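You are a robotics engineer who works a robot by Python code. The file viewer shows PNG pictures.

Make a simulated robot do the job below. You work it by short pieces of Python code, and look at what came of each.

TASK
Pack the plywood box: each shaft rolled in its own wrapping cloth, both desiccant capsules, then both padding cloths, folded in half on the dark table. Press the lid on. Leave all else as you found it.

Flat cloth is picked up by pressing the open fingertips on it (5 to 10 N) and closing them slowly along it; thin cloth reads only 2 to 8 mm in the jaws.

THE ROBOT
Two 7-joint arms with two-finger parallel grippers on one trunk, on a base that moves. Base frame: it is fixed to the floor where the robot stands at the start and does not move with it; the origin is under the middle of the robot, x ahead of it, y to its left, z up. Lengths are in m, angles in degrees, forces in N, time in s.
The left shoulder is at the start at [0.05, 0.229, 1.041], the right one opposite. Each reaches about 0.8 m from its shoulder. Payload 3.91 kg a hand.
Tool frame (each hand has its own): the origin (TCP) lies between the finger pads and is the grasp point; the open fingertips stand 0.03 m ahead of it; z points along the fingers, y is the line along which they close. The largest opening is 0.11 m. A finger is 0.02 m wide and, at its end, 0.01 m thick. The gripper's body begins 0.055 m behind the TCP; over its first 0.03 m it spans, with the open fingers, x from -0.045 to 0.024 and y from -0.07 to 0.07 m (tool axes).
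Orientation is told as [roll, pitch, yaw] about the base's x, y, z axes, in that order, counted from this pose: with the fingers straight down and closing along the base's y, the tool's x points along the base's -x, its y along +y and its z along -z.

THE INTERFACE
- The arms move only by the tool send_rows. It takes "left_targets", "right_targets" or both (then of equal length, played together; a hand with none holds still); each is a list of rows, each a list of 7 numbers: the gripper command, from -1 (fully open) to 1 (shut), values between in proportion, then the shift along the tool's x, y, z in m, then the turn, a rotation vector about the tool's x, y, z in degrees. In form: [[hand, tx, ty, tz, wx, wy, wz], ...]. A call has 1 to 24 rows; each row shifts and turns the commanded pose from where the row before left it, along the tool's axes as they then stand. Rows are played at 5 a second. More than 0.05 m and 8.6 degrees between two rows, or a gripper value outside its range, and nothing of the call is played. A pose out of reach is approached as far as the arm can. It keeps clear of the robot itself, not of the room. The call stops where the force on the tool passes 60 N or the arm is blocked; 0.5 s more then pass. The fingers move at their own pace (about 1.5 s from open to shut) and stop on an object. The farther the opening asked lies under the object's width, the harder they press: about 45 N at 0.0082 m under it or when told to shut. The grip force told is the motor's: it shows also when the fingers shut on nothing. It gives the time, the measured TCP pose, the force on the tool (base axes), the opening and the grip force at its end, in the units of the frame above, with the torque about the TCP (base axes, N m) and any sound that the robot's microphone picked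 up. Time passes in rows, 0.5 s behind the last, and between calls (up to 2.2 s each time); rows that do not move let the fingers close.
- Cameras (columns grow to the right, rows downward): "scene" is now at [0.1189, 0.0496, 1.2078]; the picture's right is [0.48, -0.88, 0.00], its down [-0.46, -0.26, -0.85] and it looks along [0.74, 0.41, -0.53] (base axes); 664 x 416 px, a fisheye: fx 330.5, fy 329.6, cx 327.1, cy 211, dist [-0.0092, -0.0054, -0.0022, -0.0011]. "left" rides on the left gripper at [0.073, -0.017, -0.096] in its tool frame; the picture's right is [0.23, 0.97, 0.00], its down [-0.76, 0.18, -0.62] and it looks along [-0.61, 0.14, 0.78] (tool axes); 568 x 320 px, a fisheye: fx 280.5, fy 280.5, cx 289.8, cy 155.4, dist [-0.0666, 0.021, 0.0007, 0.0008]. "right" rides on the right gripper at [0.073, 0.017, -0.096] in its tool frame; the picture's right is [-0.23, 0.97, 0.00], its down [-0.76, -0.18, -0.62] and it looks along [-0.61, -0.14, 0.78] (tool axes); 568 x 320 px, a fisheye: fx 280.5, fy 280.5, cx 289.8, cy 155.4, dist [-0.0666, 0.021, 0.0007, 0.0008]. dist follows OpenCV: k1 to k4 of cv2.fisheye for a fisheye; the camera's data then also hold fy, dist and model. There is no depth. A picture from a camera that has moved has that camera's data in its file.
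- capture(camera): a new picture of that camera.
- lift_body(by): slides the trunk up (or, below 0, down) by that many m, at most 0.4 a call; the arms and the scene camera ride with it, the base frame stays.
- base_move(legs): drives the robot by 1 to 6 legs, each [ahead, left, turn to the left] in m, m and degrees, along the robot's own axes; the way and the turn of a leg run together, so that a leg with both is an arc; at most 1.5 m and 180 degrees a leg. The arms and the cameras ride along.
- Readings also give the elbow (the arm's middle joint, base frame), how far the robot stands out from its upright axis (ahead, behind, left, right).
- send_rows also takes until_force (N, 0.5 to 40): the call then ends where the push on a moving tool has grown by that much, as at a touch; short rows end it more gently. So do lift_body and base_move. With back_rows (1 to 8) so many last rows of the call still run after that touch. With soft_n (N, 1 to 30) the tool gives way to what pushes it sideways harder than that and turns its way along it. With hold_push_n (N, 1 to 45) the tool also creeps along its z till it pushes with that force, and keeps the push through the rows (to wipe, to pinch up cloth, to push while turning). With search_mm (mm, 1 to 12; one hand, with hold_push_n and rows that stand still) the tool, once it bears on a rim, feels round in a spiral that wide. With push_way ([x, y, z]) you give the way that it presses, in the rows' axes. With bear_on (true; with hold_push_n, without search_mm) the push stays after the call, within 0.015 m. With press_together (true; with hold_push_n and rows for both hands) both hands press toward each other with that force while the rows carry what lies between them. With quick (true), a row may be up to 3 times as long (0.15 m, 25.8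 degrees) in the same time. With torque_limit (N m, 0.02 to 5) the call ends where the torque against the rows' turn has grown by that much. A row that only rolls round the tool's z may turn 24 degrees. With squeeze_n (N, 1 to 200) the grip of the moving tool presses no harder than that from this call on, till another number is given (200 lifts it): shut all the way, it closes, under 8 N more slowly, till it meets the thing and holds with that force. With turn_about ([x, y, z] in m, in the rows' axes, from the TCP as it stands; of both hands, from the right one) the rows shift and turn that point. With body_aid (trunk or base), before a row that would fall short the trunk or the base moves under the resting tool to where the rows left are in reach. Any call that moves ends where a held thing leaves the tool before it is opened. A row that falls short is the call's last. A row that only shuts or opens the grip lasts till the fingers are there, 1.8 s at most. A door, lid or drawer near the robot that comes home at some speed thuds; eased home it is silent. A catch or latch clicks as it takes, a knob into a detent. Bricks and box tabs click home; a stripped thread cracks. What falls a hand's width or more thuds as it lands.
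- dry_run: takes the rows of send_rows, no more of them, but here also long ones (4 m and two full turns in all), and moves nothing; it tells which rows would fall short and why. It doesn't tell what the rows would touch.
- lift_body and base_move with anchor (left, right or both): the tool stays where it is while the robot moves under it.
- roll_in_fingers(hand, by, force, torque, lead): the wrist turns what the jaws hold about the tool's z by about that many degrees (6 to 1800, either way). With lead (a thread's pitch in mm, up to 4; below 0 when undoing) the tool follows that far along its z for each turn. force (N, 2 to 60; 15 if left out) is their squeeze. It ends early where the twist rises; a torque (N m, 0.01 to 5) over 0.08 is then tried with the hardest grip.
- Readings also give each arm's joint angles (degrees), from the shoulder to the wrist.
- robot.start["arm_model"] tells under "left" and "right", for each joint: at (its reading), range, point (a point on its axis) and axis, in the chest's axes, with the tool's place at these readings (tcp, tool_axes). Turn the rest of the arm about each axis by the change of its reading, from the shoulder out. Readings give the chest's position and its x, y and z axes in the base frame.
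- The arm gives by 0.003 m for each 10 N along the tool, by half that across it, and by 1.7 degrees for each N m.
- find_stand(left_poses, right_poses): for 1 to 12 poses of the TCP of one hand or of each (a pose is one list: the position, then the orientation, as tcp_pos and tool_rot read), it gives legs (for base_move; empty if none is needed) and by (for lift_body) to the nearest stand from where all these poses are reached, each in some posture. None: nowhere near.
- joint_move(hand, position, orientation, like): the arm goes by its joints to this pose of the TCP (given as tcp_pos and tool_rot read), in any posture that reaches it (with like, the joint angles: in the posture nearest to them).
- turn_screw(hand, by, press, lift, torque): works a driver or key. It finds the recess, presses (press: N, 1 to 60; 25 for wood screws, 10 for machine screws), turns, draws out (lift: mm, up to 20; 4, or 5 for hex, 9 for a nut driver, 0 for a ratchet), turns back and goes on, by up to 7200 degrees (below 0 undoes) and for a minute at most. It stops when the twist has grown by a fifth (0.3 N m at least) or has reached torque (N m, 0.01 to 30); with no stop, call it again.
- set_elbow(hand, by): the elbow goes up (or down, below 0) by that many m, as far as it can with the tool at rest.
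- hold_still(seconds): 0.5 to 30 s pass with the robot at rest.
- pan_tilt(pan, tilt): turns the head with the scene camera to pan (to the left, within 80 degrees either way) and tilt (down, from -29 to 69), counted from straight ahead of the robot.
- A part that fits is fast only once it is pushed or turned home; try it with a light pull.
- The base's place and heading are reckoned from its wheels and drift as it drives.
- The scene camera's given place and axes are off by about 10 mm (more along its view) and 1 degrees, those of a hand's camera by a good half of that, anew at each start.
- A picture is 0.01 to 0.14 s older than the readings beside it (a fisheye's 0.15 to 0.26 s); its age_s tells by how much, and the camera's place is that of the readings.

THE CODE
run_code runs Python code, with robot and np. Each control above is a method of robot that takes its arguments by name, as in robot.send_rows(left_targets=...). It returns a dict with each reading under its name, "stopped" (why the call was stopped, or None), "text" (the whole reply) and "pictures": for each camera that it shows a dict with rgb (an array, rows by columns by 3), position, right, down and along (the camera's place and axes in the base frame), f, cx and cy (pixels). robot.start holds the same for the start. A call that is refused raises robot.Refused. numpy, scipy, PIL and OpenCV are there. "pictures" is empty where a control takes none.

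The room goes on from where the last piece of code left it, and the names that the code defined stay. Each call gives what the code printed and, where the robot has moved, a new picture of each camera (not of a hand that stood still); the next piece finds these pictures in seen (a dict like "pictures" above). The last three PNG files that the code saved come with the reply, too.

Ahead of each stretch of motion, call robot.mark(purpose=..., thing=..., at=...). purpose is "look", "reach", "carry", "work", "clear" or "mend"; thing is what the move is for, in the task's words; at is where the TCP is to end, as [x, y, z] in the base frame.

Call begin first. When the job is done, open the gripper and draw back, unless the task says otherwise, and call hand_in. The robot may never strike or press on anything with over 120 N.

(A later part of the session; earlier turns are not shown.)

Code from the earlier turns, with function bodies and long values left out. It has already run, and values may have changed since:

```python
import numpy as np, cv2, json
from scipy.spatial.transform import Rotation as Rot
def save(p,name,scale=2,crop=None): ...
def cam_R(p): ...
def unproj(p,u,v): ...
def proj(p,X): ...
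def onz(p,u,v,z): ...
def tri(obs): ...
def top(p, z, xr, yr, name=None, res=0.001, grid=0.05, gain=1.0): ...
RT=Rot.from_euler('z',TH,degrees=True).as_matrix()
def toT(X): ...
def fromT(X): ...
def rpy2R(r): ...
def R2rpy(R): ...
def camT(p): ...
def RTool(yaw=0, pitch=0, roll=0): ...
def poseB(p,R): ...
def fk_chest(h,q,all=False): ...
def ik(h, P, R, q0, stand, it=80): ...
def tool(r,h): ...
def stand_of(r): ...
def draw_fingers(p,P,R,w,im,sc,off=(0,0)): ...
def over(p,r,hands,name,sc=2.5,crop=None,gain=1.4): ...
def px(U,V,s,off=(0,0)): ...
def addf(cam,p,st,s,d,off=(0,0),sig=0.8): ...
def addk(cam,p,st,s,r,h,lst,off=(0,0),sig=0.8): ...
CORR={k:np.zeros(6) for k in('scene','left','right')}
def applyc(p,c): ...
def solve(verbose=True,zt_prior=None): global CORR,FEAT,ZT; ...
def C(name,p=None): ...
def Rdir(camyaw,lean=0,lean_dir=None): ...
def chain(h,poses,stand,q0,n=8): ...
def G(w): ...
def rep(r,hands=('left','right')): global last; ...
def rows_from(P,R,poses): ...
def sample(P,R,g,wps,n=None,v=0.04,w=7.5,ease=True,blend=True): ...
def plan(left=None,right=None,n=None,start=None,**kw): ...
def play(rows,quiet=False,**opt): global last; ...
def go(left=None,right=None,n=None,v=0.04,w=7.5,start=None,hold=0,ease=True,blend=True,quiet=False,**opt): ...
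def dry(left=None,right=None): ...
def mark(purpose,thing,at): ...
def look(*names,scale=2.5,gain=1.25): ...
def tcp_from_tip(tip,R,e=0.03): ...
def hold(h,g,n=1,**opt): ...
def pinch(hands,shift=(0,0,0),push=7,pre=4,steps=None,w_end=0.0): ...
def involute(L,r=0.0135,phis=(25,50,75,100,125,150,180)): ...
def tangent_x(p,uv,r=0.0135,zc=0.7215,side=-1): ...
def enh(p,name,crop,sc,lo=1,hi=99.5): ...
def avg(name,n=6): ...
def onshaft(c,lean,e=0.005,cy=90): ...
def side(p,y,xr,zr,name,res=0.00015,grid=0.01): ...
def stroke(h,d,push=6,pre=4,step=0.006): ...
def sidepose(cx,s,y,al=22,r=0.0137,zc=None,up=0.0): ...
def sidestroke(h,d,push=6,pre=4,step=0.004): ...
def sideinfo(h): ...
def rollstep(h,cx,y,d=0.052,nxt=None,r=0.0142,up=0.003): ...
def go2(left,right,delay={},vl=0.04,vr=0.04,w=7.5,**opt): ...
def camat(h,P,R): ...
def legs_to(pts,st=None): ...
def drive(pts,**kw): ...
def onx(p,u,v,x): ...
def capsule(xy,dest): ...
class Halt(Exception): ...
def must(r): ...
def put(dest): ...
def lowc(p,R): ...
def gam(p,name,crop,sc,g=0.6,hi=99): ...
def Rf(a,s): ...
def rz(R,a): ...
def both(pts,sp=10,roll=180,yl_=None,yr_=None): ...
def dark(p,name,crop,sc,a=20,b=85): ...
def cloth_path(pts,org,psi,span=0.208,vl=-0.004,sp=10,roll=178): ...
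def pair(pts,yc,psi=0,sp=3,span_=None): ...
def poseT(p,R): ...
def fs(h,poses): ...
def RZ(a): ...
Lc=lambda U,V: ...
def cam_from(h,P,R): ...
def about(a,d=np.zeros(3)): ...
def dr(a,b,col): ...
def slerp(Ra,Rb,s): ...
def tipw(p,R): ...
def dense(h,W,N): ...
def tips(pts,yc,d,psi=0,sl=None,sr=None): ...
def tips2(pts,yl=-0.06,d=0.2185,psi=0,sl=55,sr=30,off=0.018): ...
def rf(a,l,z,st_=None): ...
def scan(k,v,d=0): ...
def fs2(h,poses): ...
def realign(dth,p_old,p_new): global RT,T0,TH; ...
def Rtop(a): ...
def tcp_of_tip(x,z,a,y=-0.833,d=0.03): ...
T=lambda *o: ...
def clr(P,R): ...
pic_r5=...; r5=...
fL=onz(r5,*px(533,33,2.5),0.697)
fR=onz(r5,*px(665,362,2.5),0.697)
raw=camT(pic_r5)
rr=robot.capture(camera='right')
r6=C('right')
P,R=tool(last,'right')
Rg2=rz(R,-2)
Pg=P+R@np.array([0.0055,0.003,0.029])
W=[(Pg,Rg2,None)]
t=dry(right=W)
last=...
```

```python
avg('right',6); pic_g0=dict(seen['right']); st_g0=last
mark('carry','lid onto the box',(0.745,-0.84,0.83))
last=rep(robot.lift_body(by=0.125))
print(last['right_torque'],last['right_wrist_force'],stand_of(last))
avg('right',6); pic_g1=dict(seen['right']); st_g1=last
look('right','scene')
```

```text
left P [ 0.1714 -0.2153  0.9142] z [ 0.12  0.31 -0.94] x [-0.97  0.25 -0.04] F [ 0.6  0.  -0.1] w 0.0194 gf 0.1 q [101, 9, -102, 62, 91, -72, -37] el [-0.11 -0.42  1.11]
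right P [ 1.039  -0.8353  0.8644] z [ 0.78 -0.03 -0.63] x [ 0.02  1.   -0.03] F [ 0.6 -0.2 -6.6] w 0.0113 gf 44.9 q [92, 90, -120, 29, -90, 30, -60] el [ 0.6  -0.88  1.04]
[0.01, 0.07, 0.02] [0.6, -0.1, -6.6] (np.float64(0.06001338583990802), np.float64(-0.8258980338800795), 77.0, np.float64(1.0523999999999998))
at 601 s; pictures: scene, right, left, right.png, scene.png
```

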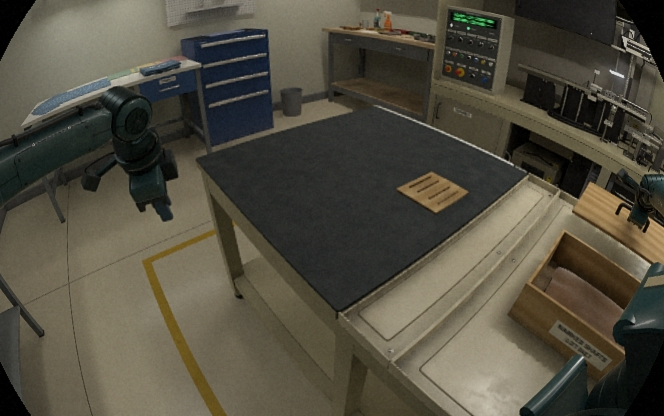

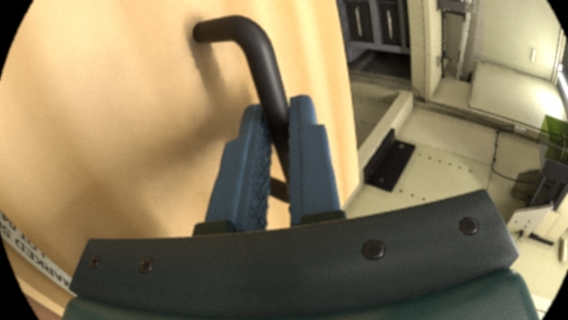

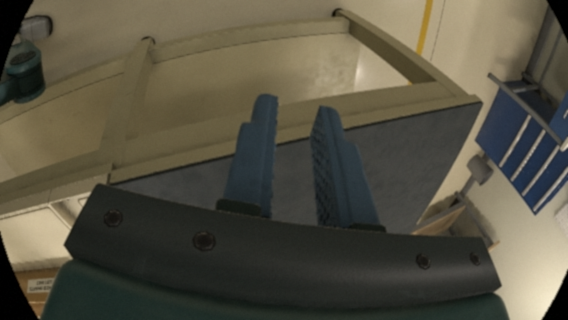

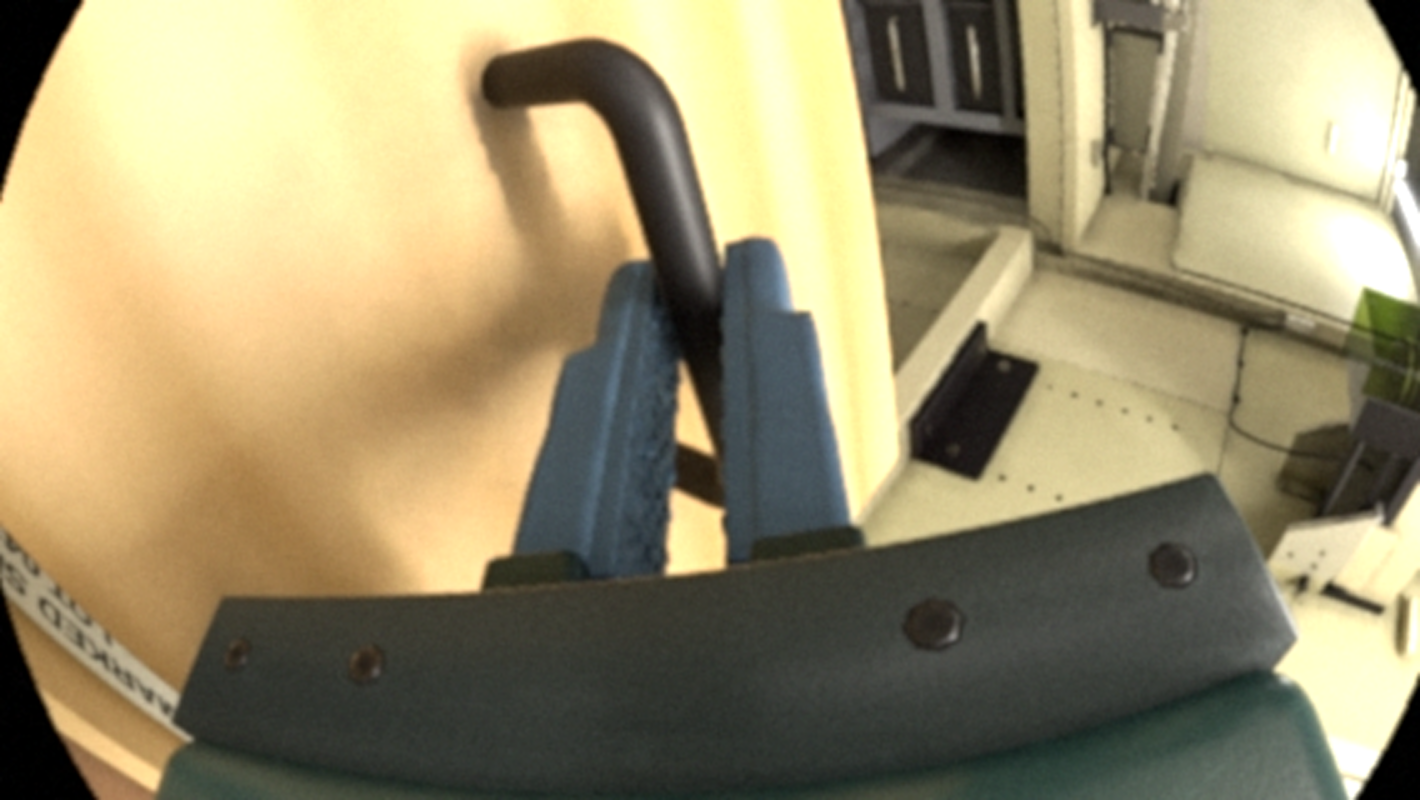

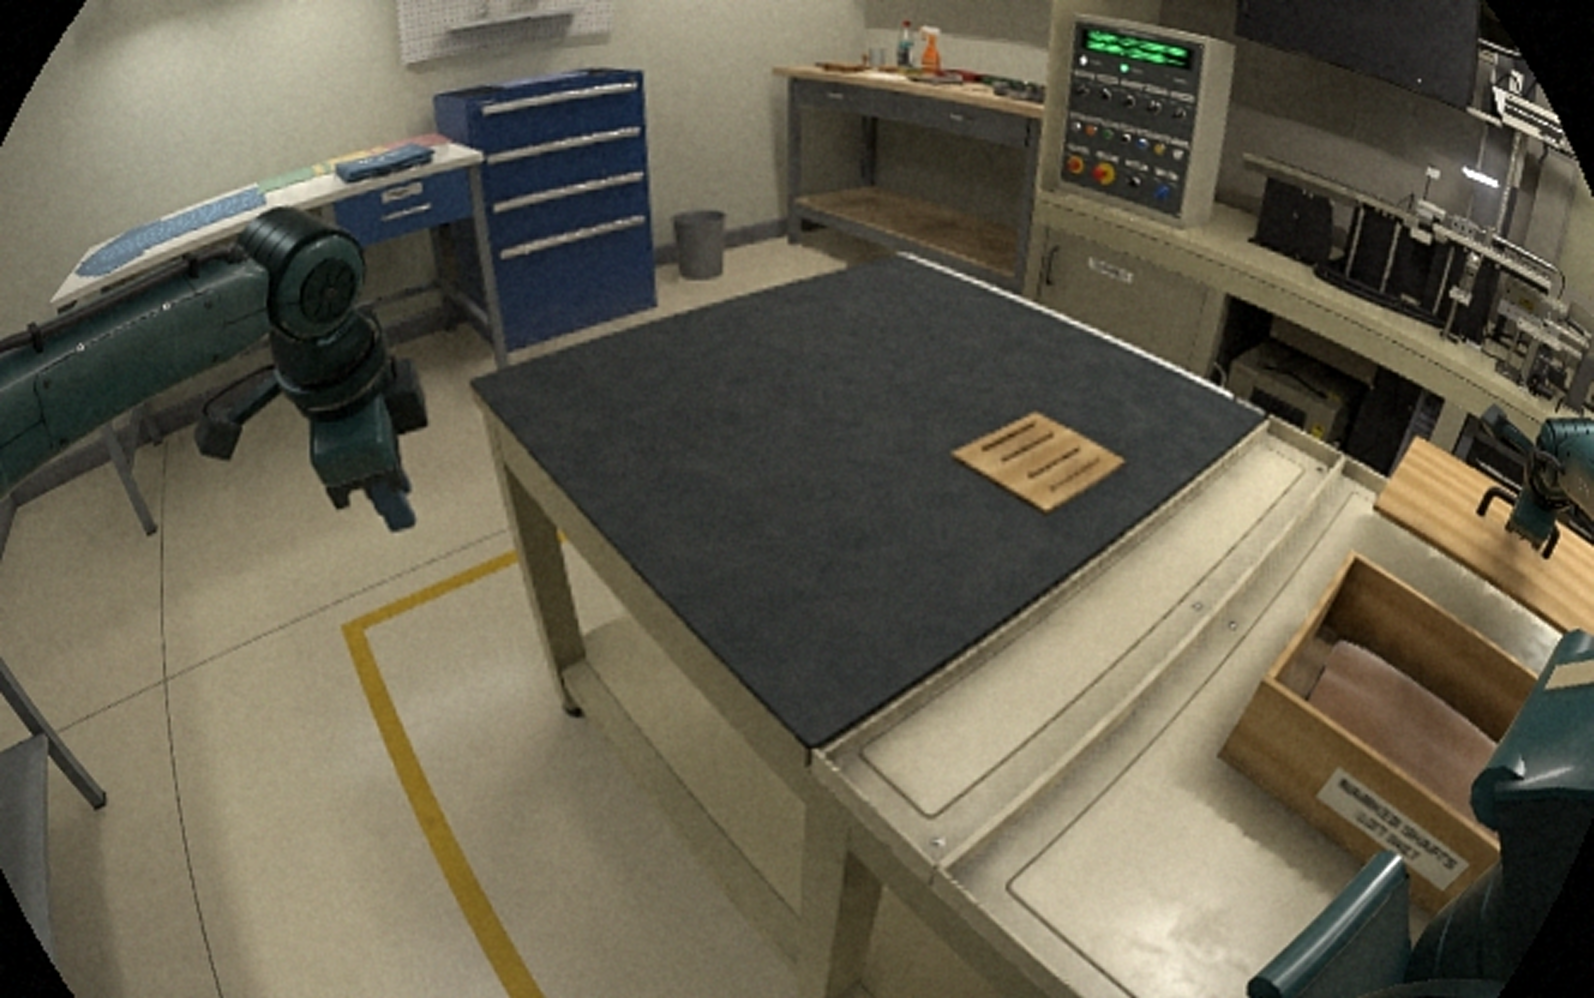

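```python
avg('scene',12); pic_s3=dict(seen['scene']); s3=C('scene')
gam(s3,'a.png',(500,170,664,390),6,g=0.75)
top(s3,0.783,(0.58,0.93),(-1.05,-0.62),'b.png',res=0.0004,grid=0.02,gain=1.3)
top(s3,0.8195,(0.88,1.23),(-1.05,-0.62),'c.png',res=0.0004,grid=0.02,gain=1.2)
print(s3['position'])
```

```text
[ 0.1317 -0.7121  1.1945]
at 601 s; pictures: a.png, b.png, c.png
```

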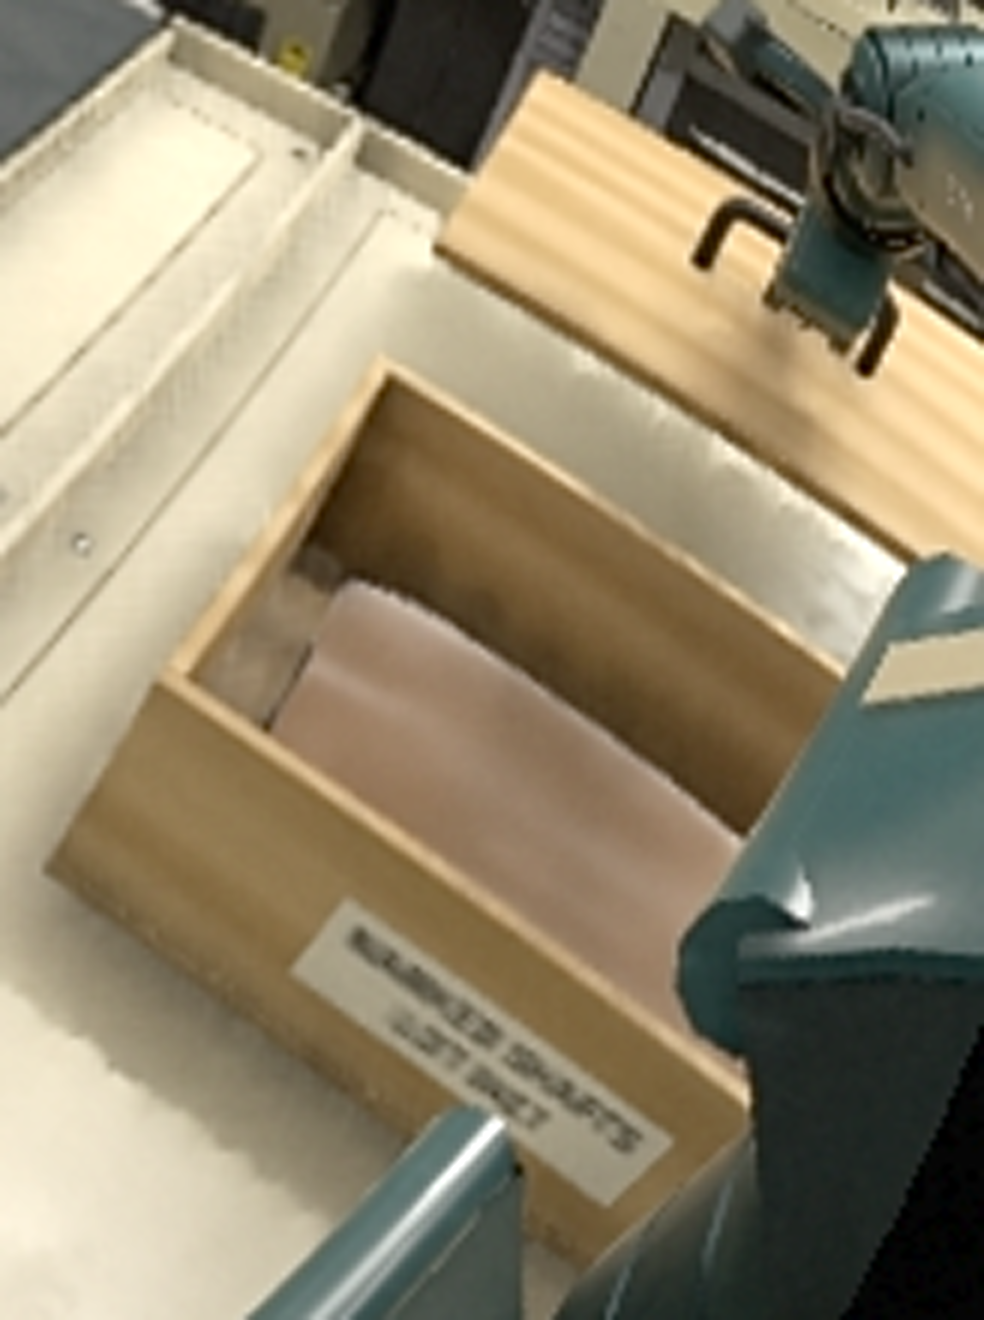

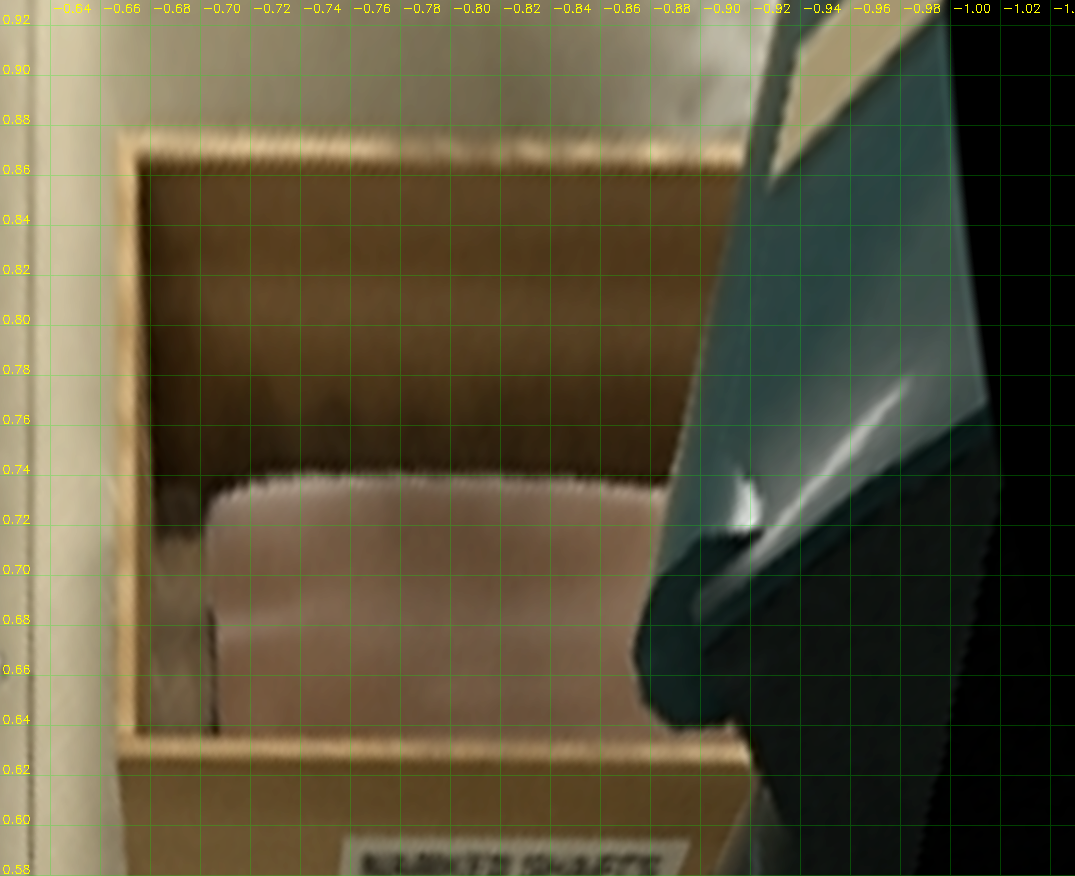

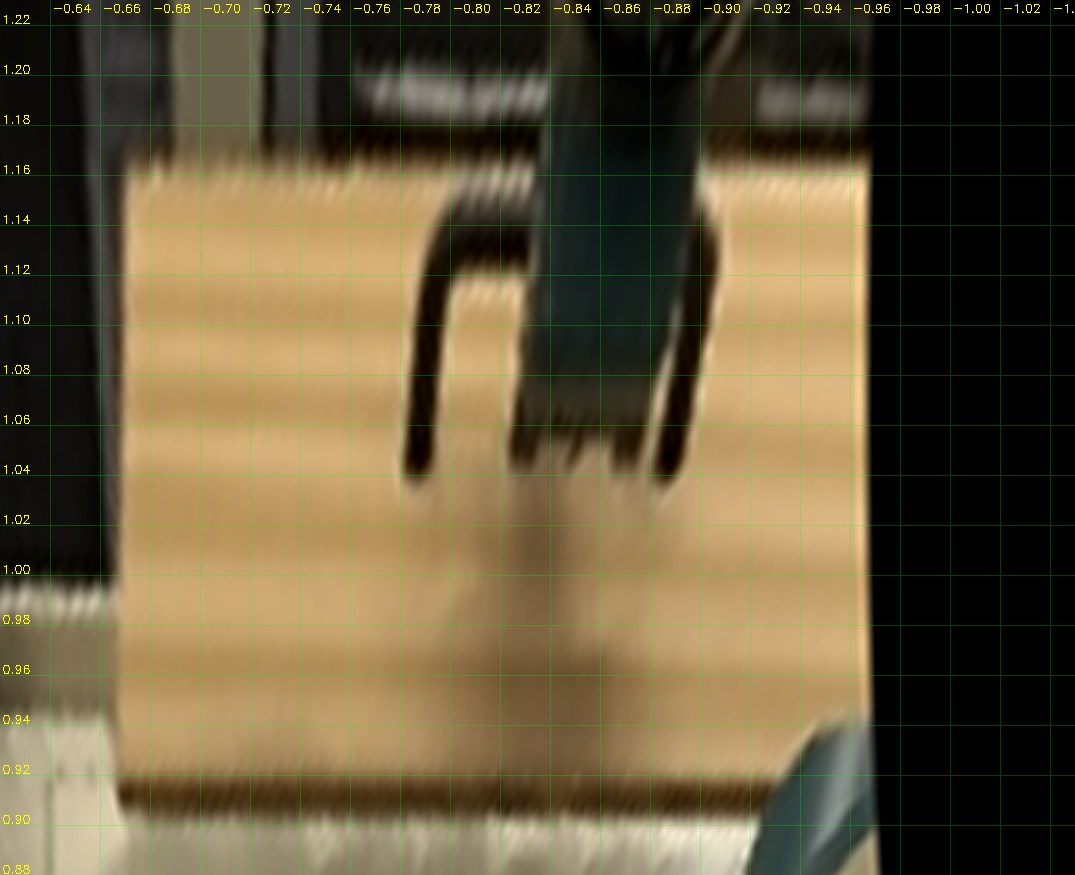

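```python
P,R=tool(last,'right'); Rl=R.copy()
W=[((0.92,-0.8355,0.869),Rl,None),((0.79,-0.8355,0.868),Rl,None),((0.744,-0.8355,0.856),Rl,None)]
t=dry(right=W)
chain('right',[(P,R)]+[w[:2] for w in W]+[((0.744,-0.8355,0.825),Rl)],stand_of(last),last['right_joint angles'])
if 'every row' in t:
    last=go(right=W,v=0.03,hold=1)
    print(last['stands out'],stand_of(last))
    avg('scene',12); pic_s4=dict(seen['scene']); s4=C('scene'); avg('right',6); pic_g2=dict(seen['right']); st_g2=last
    P,R=tool(last,'right')
    gam(s4,'a.png',(500,190,664,390),6,g=0.75)
    top(s4,P[2]-0.045,(0.58,0.93),(-1.05,-0.62),'b.png',res=0.0004,grid=0.02,gain=1.2)
    look('right')
```

```text
DRY: every row is in reach
[ 0.92  -0.836  0.869] [  57.  116.  -89.   83. -130.   37.   -9.] err 0.000/0.000 elbow [ 0.55 -0.99  1.12]
[ 0.79  -0.836  0.868] [  59.  131.  -93.  117. -147.   50.   11.] err 0.000/0.000 elbow [ 0.5  -1.04  1.15]
[ 0.744 -0.836  0.856] [  63.  133.  -98.  126. -153.   56.   15.] err 0.000/0.000 elbow [ 0.49 -1.06  1.14]
[ 0.744 -0.836  0.825] [  65.  130. -104.  124. -159.   56.   21.] err 0.000/0.000 elbow [ 0.5  -1.05  1.13]
right P [ 0.7447 -0.8356  0.8563] z [ 0.78 -0.03 -0.63] x [ 0.02  1.   -0.03] F [ 0.3 -0.7 -6.8] w 0.0113 gf 45.1 q [94, 139, -107, 126, -153, 66, -8] el [ 0.46 -1.09  1.03]
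  > right joints allow a turn about the tool's z of: [200.0, -230.0]
[0.66, 0.3, 0.33, 0.71] (np.float64(0.05991467221340073), np.float64(-0.8258820457613104), 77.0, np.float64(1.0535999999999999))
at 604 s; pictures: scene, right, a.png, b.png, right.png
```

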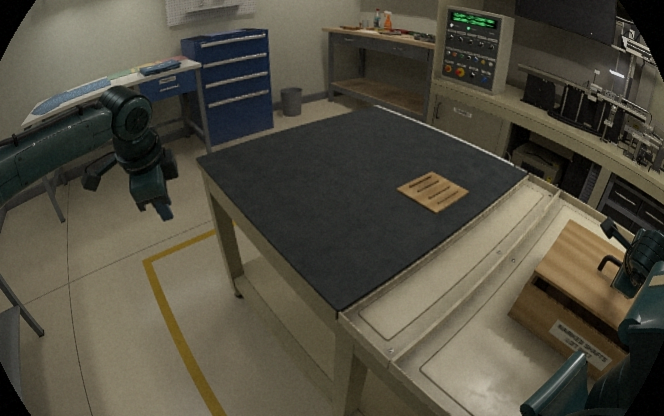

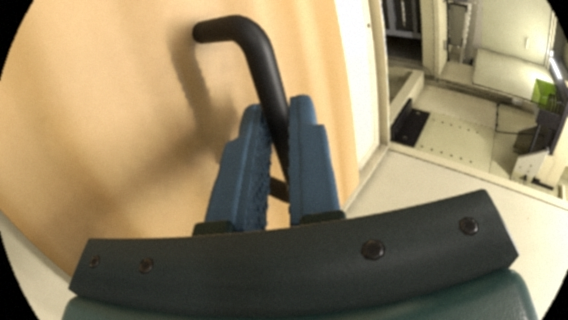

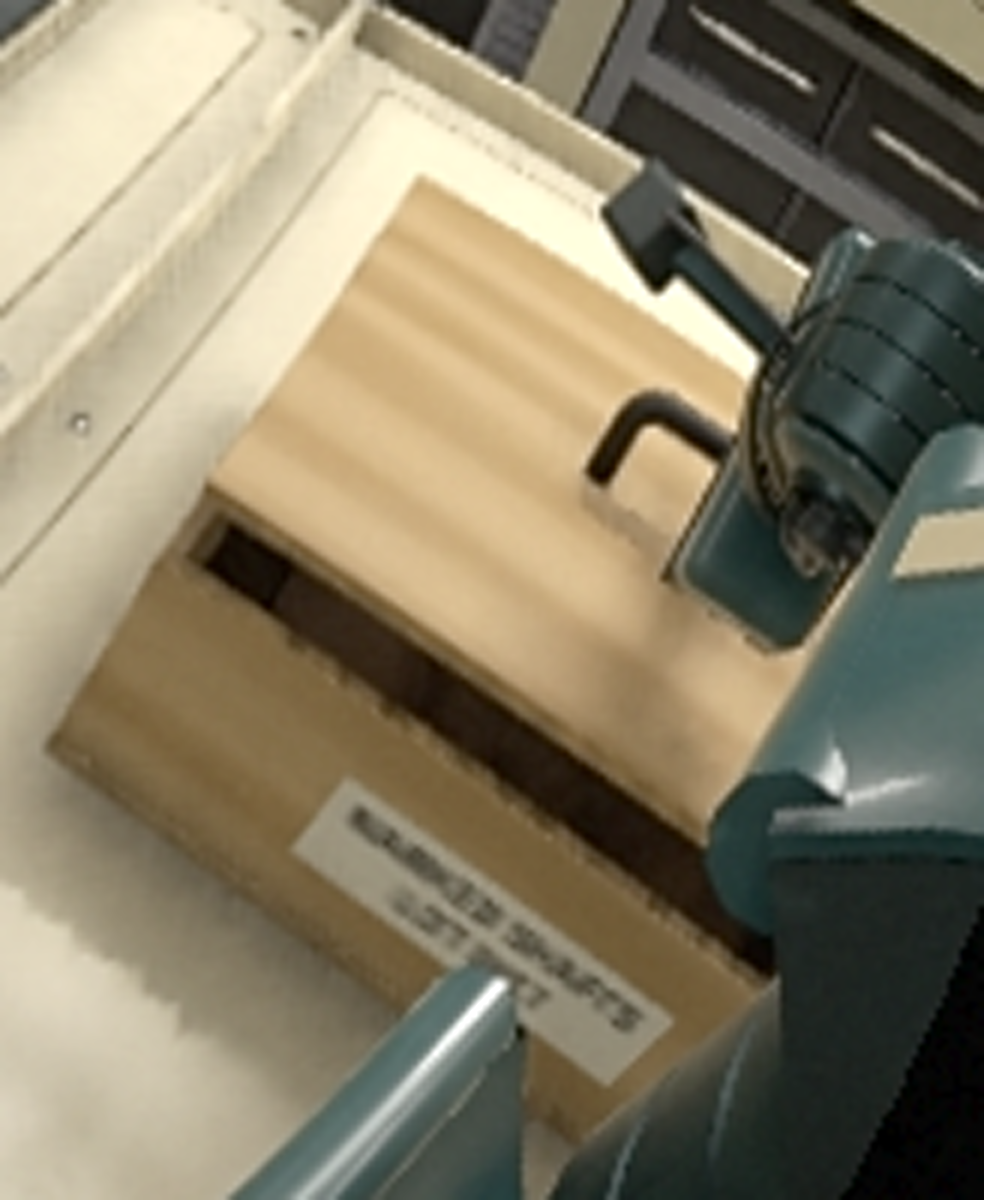

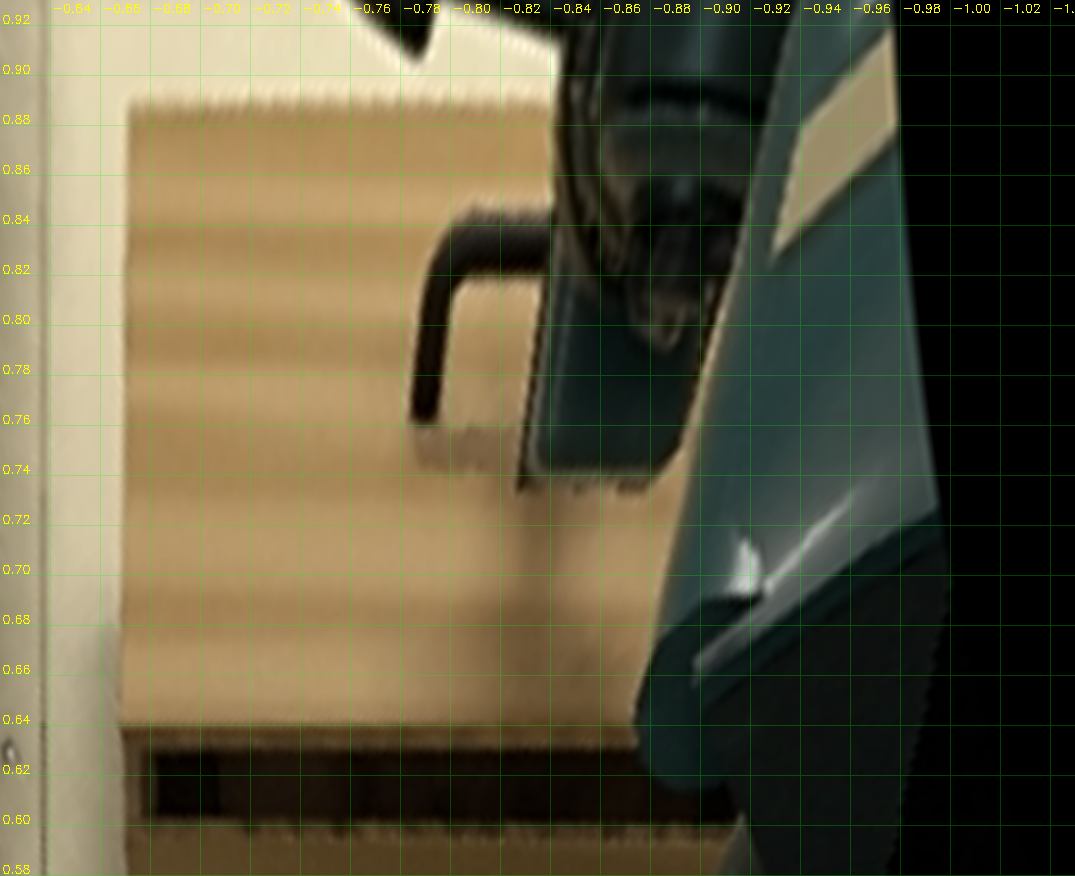

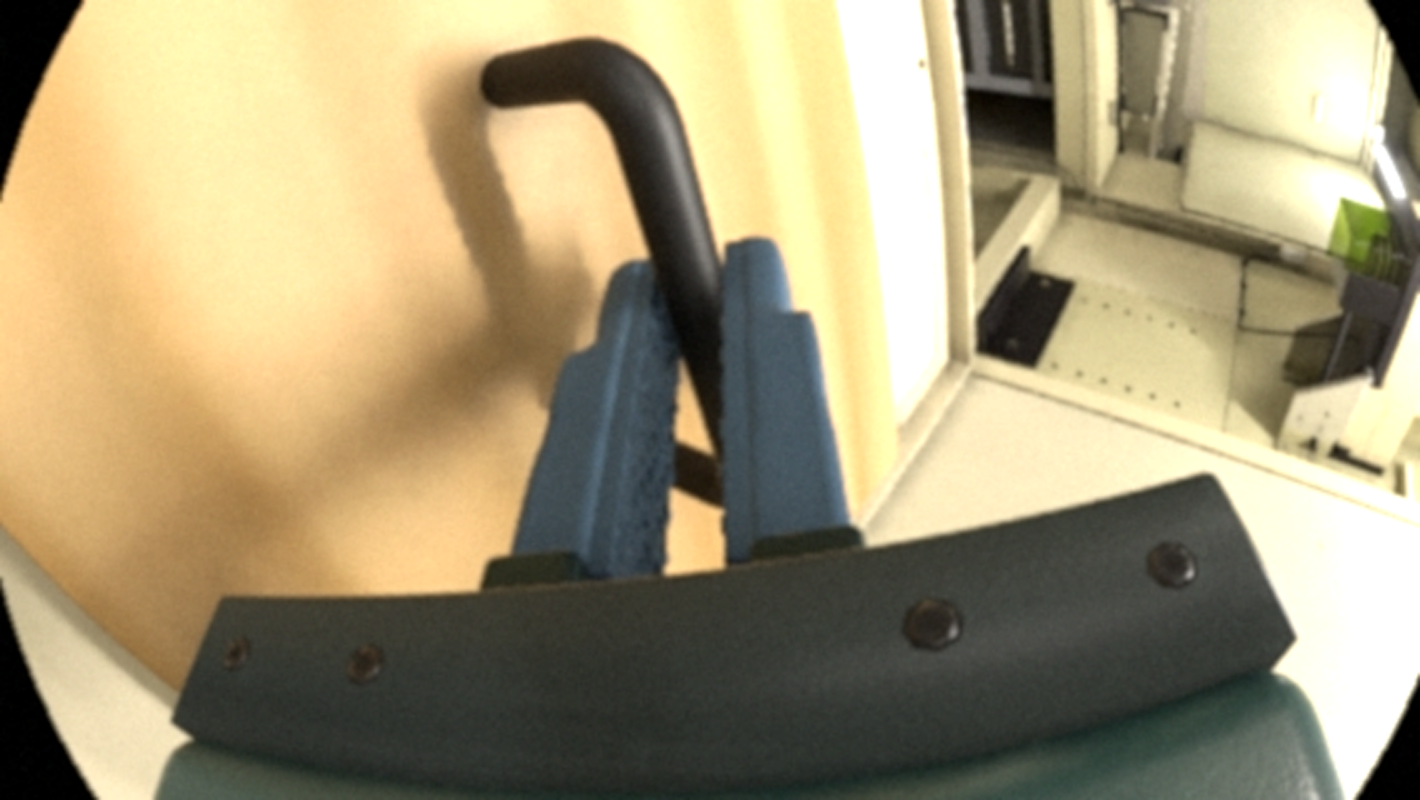

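```python
from scipy.ndimage import map_coordinates,gaussian_filter1d
def edge(cam,z,A,B,half=0.006,n=30,ch=None,sign=0,sig=2):
    A=np.array(A,float);B=np.array(B,float); d=(B-A)/np.linalg.norm(B-A); nr=np.array([-d[1],d[0]])
    im=cam['rgb'].astype(float); im=im.mean(2) if ch is None else im@np.array(ch,float)
    ts=np.arange(-half,half+1e-9,0.0002); out=[]
    for s in np.linspace(0,1,n):
        prof=0
        for ds in np.linspace(-0.004,0.004,9):
            X=A+(B-A)*s+d*ds+ts[:,None]*nr; uv=proj(cam,np.c_[X,np.full(len(ts),z)])
            prof=prof+map_coordinates(im,[uv[:,1],uv[:,0]],order=3,prefilter=True) if False else prof+cv2.remap(im.astype(np.float32),uv[None,:,0].astype(np.float32),uv[None,:,1].astype(np.float32),cv2.INTER_CUBIC)[0]
        g=gaussian_filter1d(prof,sig*2.5,order=1,mode='nearest'); g=np.abs(g) if sign==0 else g*sign
        out.append(A+(B-A)*s+ts[np.argmax(g)]*nr)
    out=np.array(out); t=(out-A)@d; e=(out-A)@nr
    w=np.ones(n,bool)
    for k in range(3):
        co=np.polyfit(t[w],e[w],1); r=e-np.polyval(co,t); w=np.abs(r)<max(2*r[w].std(),2e-4)
    L_=np.linalg.norm(B-A); p0=A+np.polyval(co,0)*nr; p1=B+np.polyval(co,L_)*nr
    print(p0.round(4),p1.round(4),'ang %.2f'%np.degrees(np.arctan(co[0])),'rms %.4f'%r[w].std(),w.sum())
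    return p0,p1
RB=(1,0,-1)
print('box'); zb=0.78
edge(s3,zb,(0.64,-0.667),(0.87,-0.667),0.004,ch=RB)
edge(s3,zb,(0.630,-0.68),(0.629,-0.90),0.004)
edge(s3,zb,(0.639,-0.68),(0.638,-0.88),0.004)
edge(s3,zb,(0.871,-0.69),(0.868,-0.90),0.005)
edge(s3,zb,(0.881,-0.68),(0.878,-0.77),0.005,ch=RB)
print('lid'); zl=0.813
edge(s4,zl,(0.65,-0.668),(0.87,-0.671),0.004,ch=RB)
edge(s4,zl,(0.637,-0.68),(0.637,-0.86),0.004)
edge(s4,zl,(0.628,-0.69),(0.628,-0.86),0.004)
edge(s4,zl,(0.885,-0.68),(0.886,-0.83),0.006)
g2=C('right',pic_g2); P,R=tool(last,'right')
for U,V in [(668,190),(690,270)]:
    d=unproj(g2,*px(U,V,2.5)); t_=(P-g2['position'])@R[:,1]/(d@R[:,1]); print(R.T@(g2['position']+t_*d-P))
top(g2,P[2]-0.045,(0.58,0.93),(-1.05,-0.7),'b.png',res=0.0004,grid=0.02,gain=0.9)
```

```text
box
[ 0.64   -0.6661] [ 0.87   -0.6661] ang 0.00 rms 0.0001 26
[ 0.6313 -0.68  ] [ 0.6292 -0.9   ] ang -0.30 rms 0.0001 28
[ 0.6388 -0.68  ] [ 0.6365 -0.88  ] ang -0.38 rms 0.0002 29
[ 0.8728 -0.69  ] [ 0.8698 -0.9   ] ang -0.01 rms 0.0004 29
[ 0.8832 -0.6801] [ 0.8811 -0.7701] ang 0.55 rms 0.0001 28
lid
[ 0.65   -0.6681] [ 0.87   -0.6714] ang -0.08 rms 0.0002 29
[ 0.6376 -0.68  ] [ 0.6384 -0.86  ] ang 0.28 rms 0.0001 26
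[ 0.6283 -0.69  ] [ 0.6285 -0.86  ] ang 0.08 rms 0.0002 26
[ 0.8853 -0.68  ] [ 0.8869 -0.83  ] ang 0.22 rms 0.0006 30
[0.0268 0.     0.02  ]
[0.011 0.    0.019]
at 604 s; pictures: b.png
```

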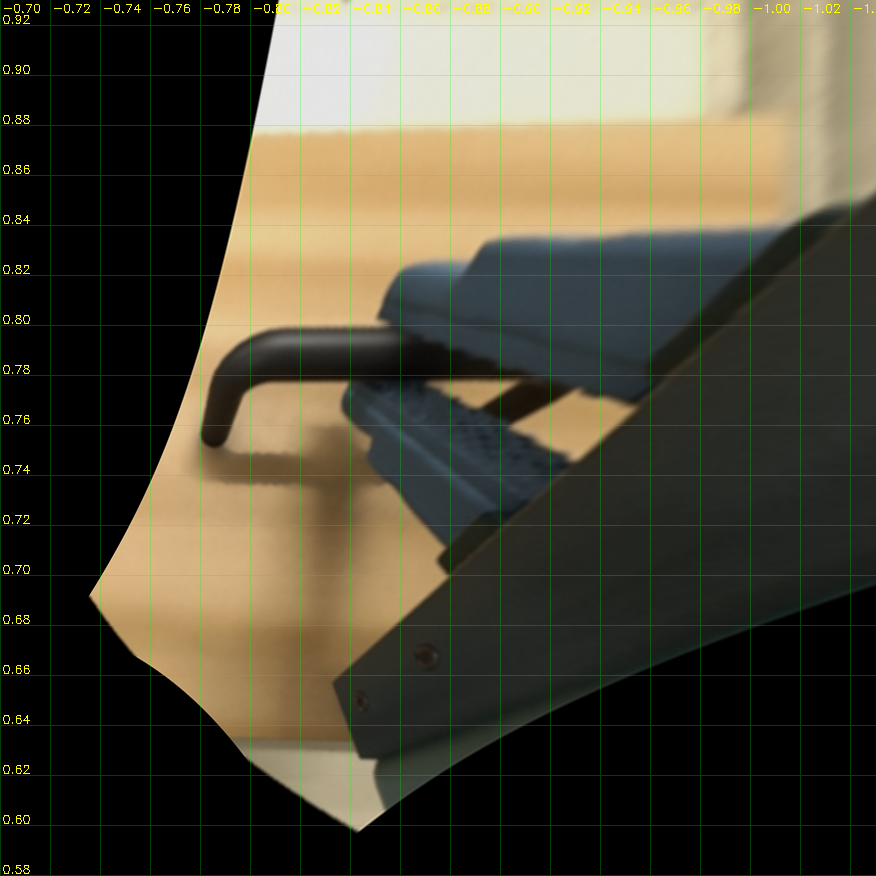

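```python
P,R=tool(last,'right'); offc=R.T@np.array([0.012,0,-0.045])
cen=P+R@offc
Rl=RZ(0.8)@Rot.from_euler('x',1.2,degrees=True).as_matrix()@R
c1=cen+np.array([-0.003,0.003,-0.008]); c2_=c1+np.array([0,0,-0.026])
W1=[(c1-Rl@offc,Rl,None)]; W2=[(c2_-Rl@offc,Rl,None)]
t=dry(right=W1+W2)
rows=rows_from(P,R,[(c1-Rl@offc+(P-(c1-Rl@offc))*0.5,slerp(R,Rl,0.5),1.0),(c1-Rl@offc,Rl,1.0)]+[(c1-Rl@offc+np.array([0,0,-0.002*i]),Rl,1.0) for i in range(1,14)])
if 'every row' in t:
    last=play({'right':rows},until_force=4)
    P,R=tool(last,'right'); print(P+R@offc,RT.T@np.array(last['right_torque']))
    avg('scene',12); pic_s5=dict(seen['scene']); s5=C('scene'); avg('right',6)
    gam(s5,'a.png',(500,190,664,390),6,g=0.75)
    top(s5,(P+R@offc)[2],(0.58,0.93),(-1.05,-0.62),'b.png',res=0.0004,grid=0.02,gain=1.2)
    look('right')
```

```text
DRY: every row is in reach
STOPPED: stopped in row 9 (right hand): the force on the tool changed by as much as was asked; the commanded pose now lies on the row's line, as far along as the tool got
right P [ 0.7418 -0.8338  0.8373] z [ 0.78 -0.01 -0.63] x [ 0.01  1.   -0.01] F [ 0.5 -1.  -6. ] w 0.0113 gf 44.7 q [91, 138, -110, 126, -156, 63, -2] el [ 0.46 -1.09  1.04]
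  > right joints allow a turn about the tool's z of: [190.0, -220.0]
  > stopped in row 9 (right hand): the force on the tool changed by as much as was asked; the commanded pose now lies on the row's line, as far along as the tool got
[ 0.7537 -0.8327  0.7923] [ 0.0544 -0.0392 -0.01  ]
at 606 s; pictures: scene, right, a.png, b.png, right.png
```

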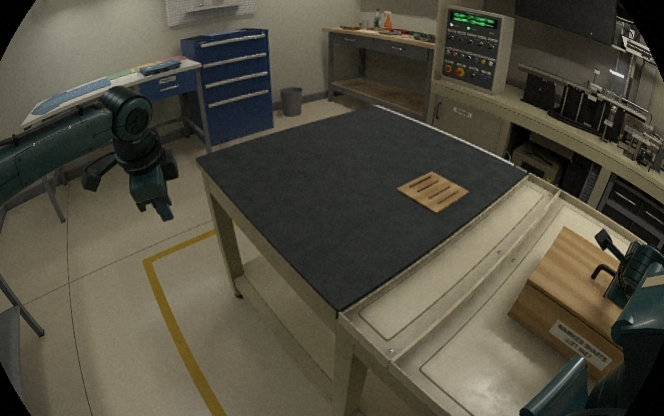

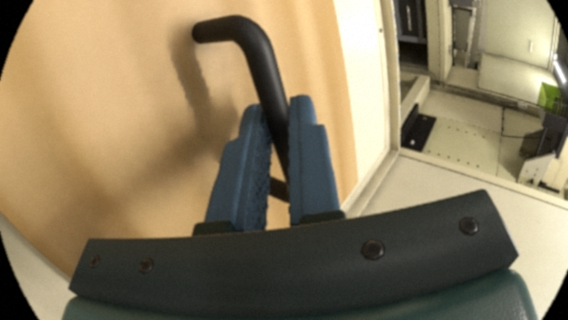

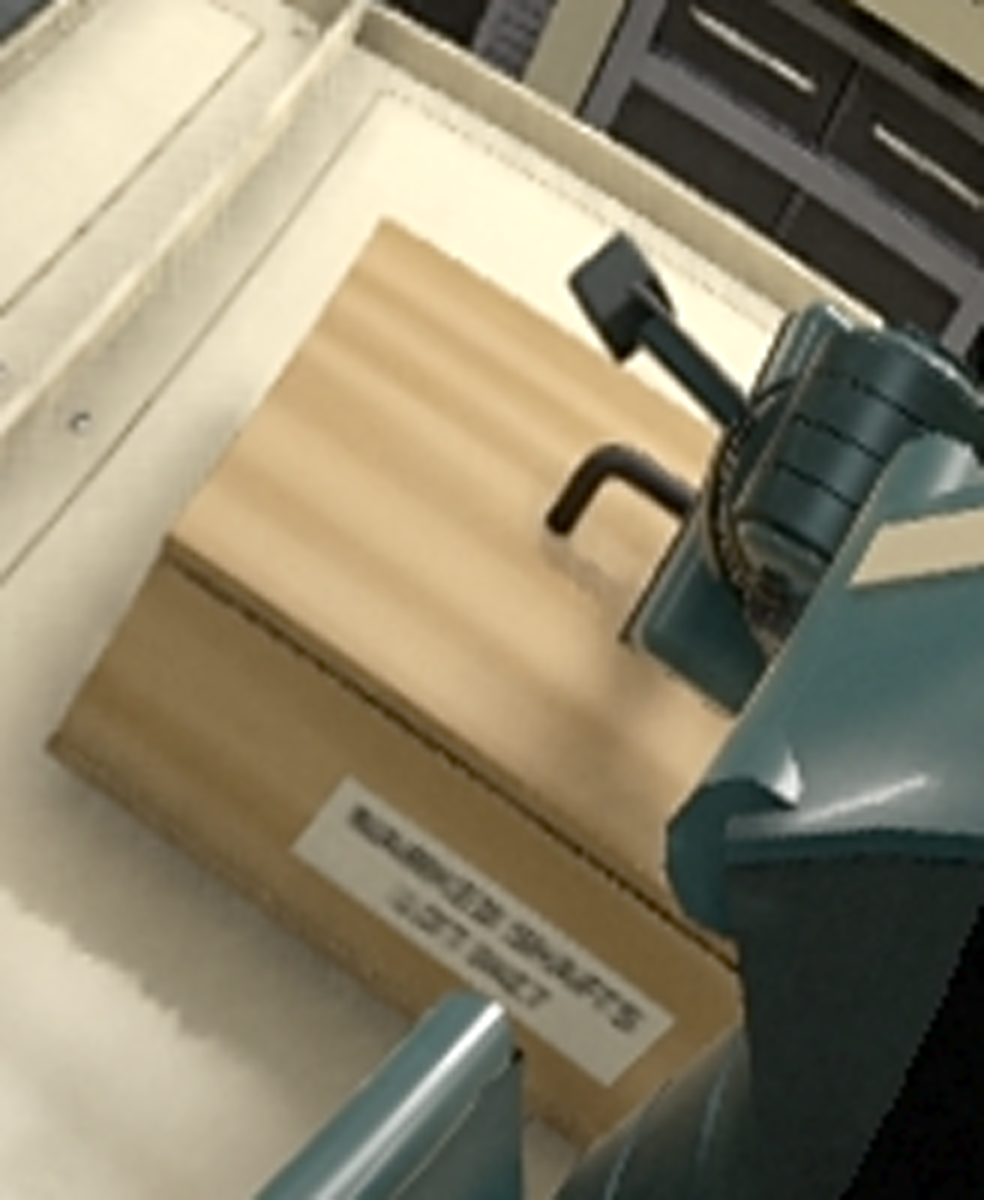

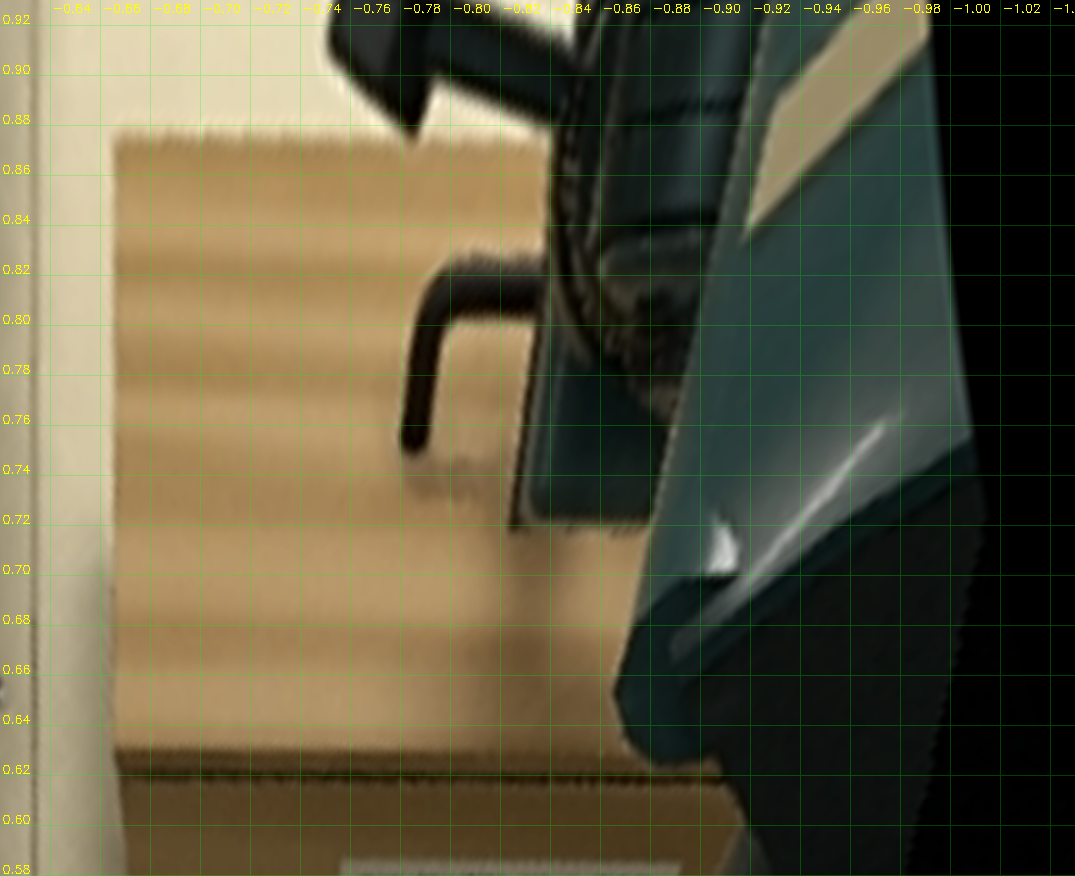

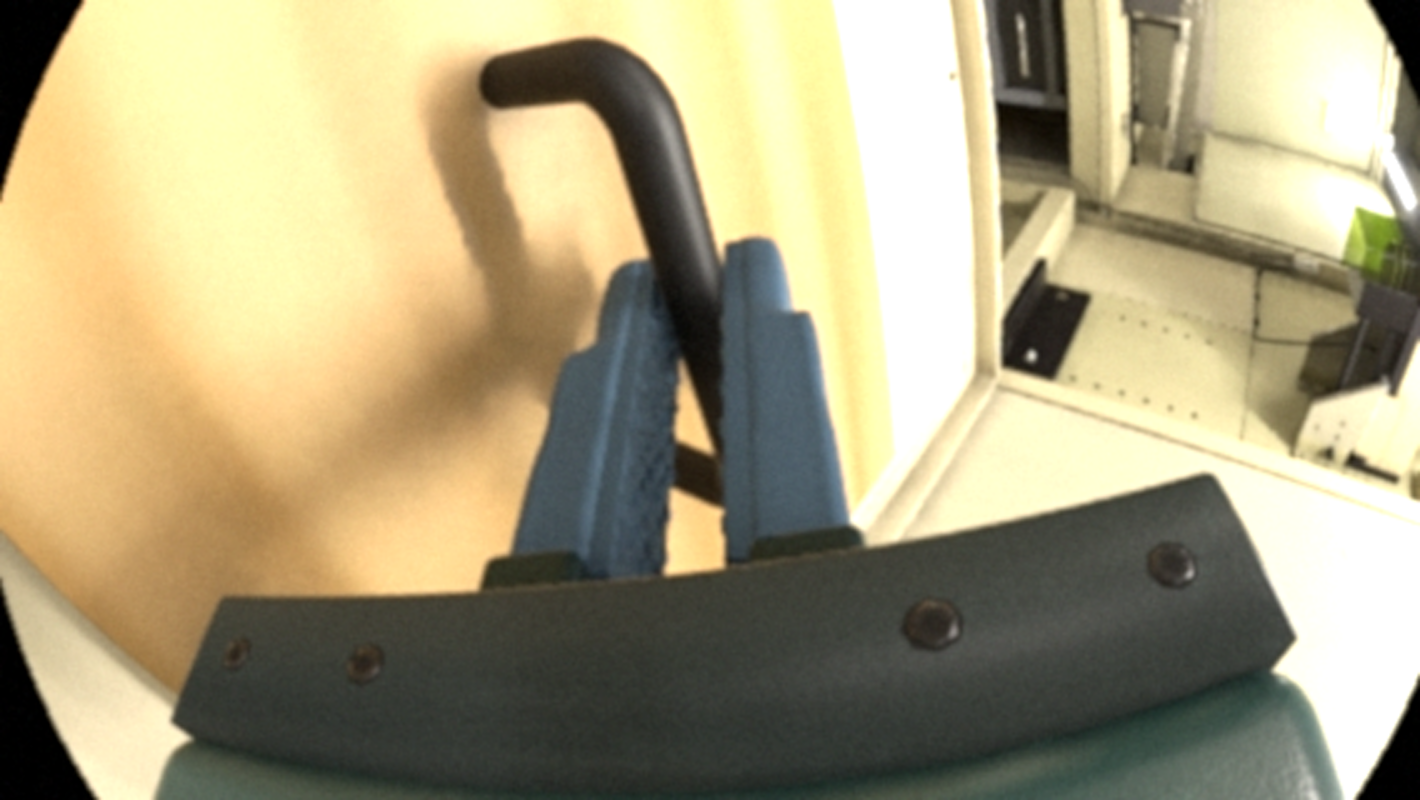

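```python
zl=0.7915
print('box',); zb=0.78
edge(s3,zb,(0.64,-0.667),(0.87,-0.667),0.004,ch=RB); edge(s3,zb,(0.630,-0.68),(0.629,-0.86),0.004); edge(s3,zb,(0.881,-0.68),(0.878,-0.77),0.005,ch=RB)
print('lid')
edge(s5,zl,(0.65,-0.666),(0.87,-0.666),0.004,ch=RB)
edge(s5,zl,(0.631,-0.68),(0.630,-0.86),0.004)
edge(s5,zl,(0.876,-0.68),(0.875,-0.77),0.006)
# profile across the front edge
for cam,nm in ((s3,'box'),(s5,'lid on')):
    xs=np.arange(0.618,0.652,0.0015); pr=[]
    for x in xs:
        uv=proj(cam,np.c_[x+(np.linspace(-0.70,-0.85,60)+0.78)*0.01,np.linspace(-0.70,-0.85,60),np.full(60,0.78)]).astype(np.float32)
        pr.append(cv2.remap(cam['rgb'].astype(np.float32).mean(2),uv[None,:,0],uv[None,:,1],cv2.INTER_CUBIC).mean())
    print(nm,[(round(float(x),4),int(p)) for x,p in zip(xs,pr)])
gam(s5,'a.png',(512,262,552,302),22,g=0.75)
print(last['text'])
```

```text
box
[ 0.64   -0.6661] [ 0.87   -0.6661] ang 0.00 rms 0.0001 26
[ 0.6313 -0.68  ] [ 0.6297 -0.86  ] ang -0.19 rms 0.0001 26
[ 0.8832 -0.6801] [ 0.8811 -0.7701] ang 0.55 rms 0.0001 28
lid
[ 0.65   -0.6653] [ 0.87   -0.6659] ang -0.15 rms 0.0002 28
[ 0.6318 -0.68  ] [ 0.6303 -0.86  ] ang -0.17 rms 0.0002 27
[ 0.878 -0.68 ] [ 0.8769 -0.77  ] ang -0.08 rms 0.0003 28
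box [(0.618, 51), (0.6195, 51), (0.621, 51), (0.6225, 51), (0.624, 50), (0.6255, 48), (0.627, 48), (0.6285, 55), (0.63, 71), (0.6315, 89), (0.633, 101), (0.6345, 104), (0.636, 98), (0.6375, 85), (0.639, 72), (0.6405, 64), (0.642, 62), (0.6435, 62), (0.645, 63), (0.6465, 63), (0.648, 63), (0.6495, 63), (0.651, 64)]
lid on [(0.618, 48), (0.6195, 48), (0.621, 47), (0.6225, 47), (0.624, 47), (0.6255, 47), (0.627, 48), (0.6285, 49), (0.63, 48), (0.6315, 40), (0.633, 27), (0.6345, 23), (0.636, 30), (0.6375, 41), (0.639, 46), (0.6405, 45), (0.642, 45), (0.6435, 52), (0.645, 65), (0.6465, 79), (0.648, 88), (0.6495, 92), (0.651, 93)]
clock: 606.0
left_tcp_pos: [0.0936, 0.8917, 0.9145]
left_tool_rot: [19.6, -2.5, -5.5]
left_wrist_force: [0.4, 0.1, -0.1]
left_torque: [-0.01, 0.04, 0.01]
left_gripper_width: 0.0194
left_gripper_force: 0.0
left_joint angles: [101.2, 9.0, -102.4, 62.1, 90.8, -71.7, -37.3]
left_elbow: [-0.155, 0.6409, 1.109]
right_tcp_pos: [0.7555, 0.3726, 0.8373]
right_tool_rot: [51.0, -0.3, -81.2]
right_wrist_force: [0.7, -0.9, -6.0]
right_torque: [0.06, -0.03, -0.01]
right_gripper_width: 0.0113
right_gripper_force: 44.7
right_joint angles: [91.0, 137.8, -110.5, 125.5, -156.2, 62.7, -2.0]
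right_elbow: [0.52, 0.076, 1.042]
right joints allow a turn about the tool's z of: [190.0, -220.0]
trunk travel left (down, up): [-0.273, 0.23]
robot x, y, heading: [0.0775, 0.272, 86.2]
stands out: [0.66, 0.3, 0.33, 0.7]
chest position: [0.0809, 0.2712, 1.0529]
chest axes: [[0.063, 0.998, -0.0001], [-0.998, 0.063, 0.0006], [0.0006, 0.0001, 1.0]]
head pan, tilt: [-24.9, 36.1]
stopped in row 9 (right hand): the force on the tool changed by as much as was asked; the commanded pose now lies on the row's line, as far along as the tool got
at 606 s; pictures: a.png
```

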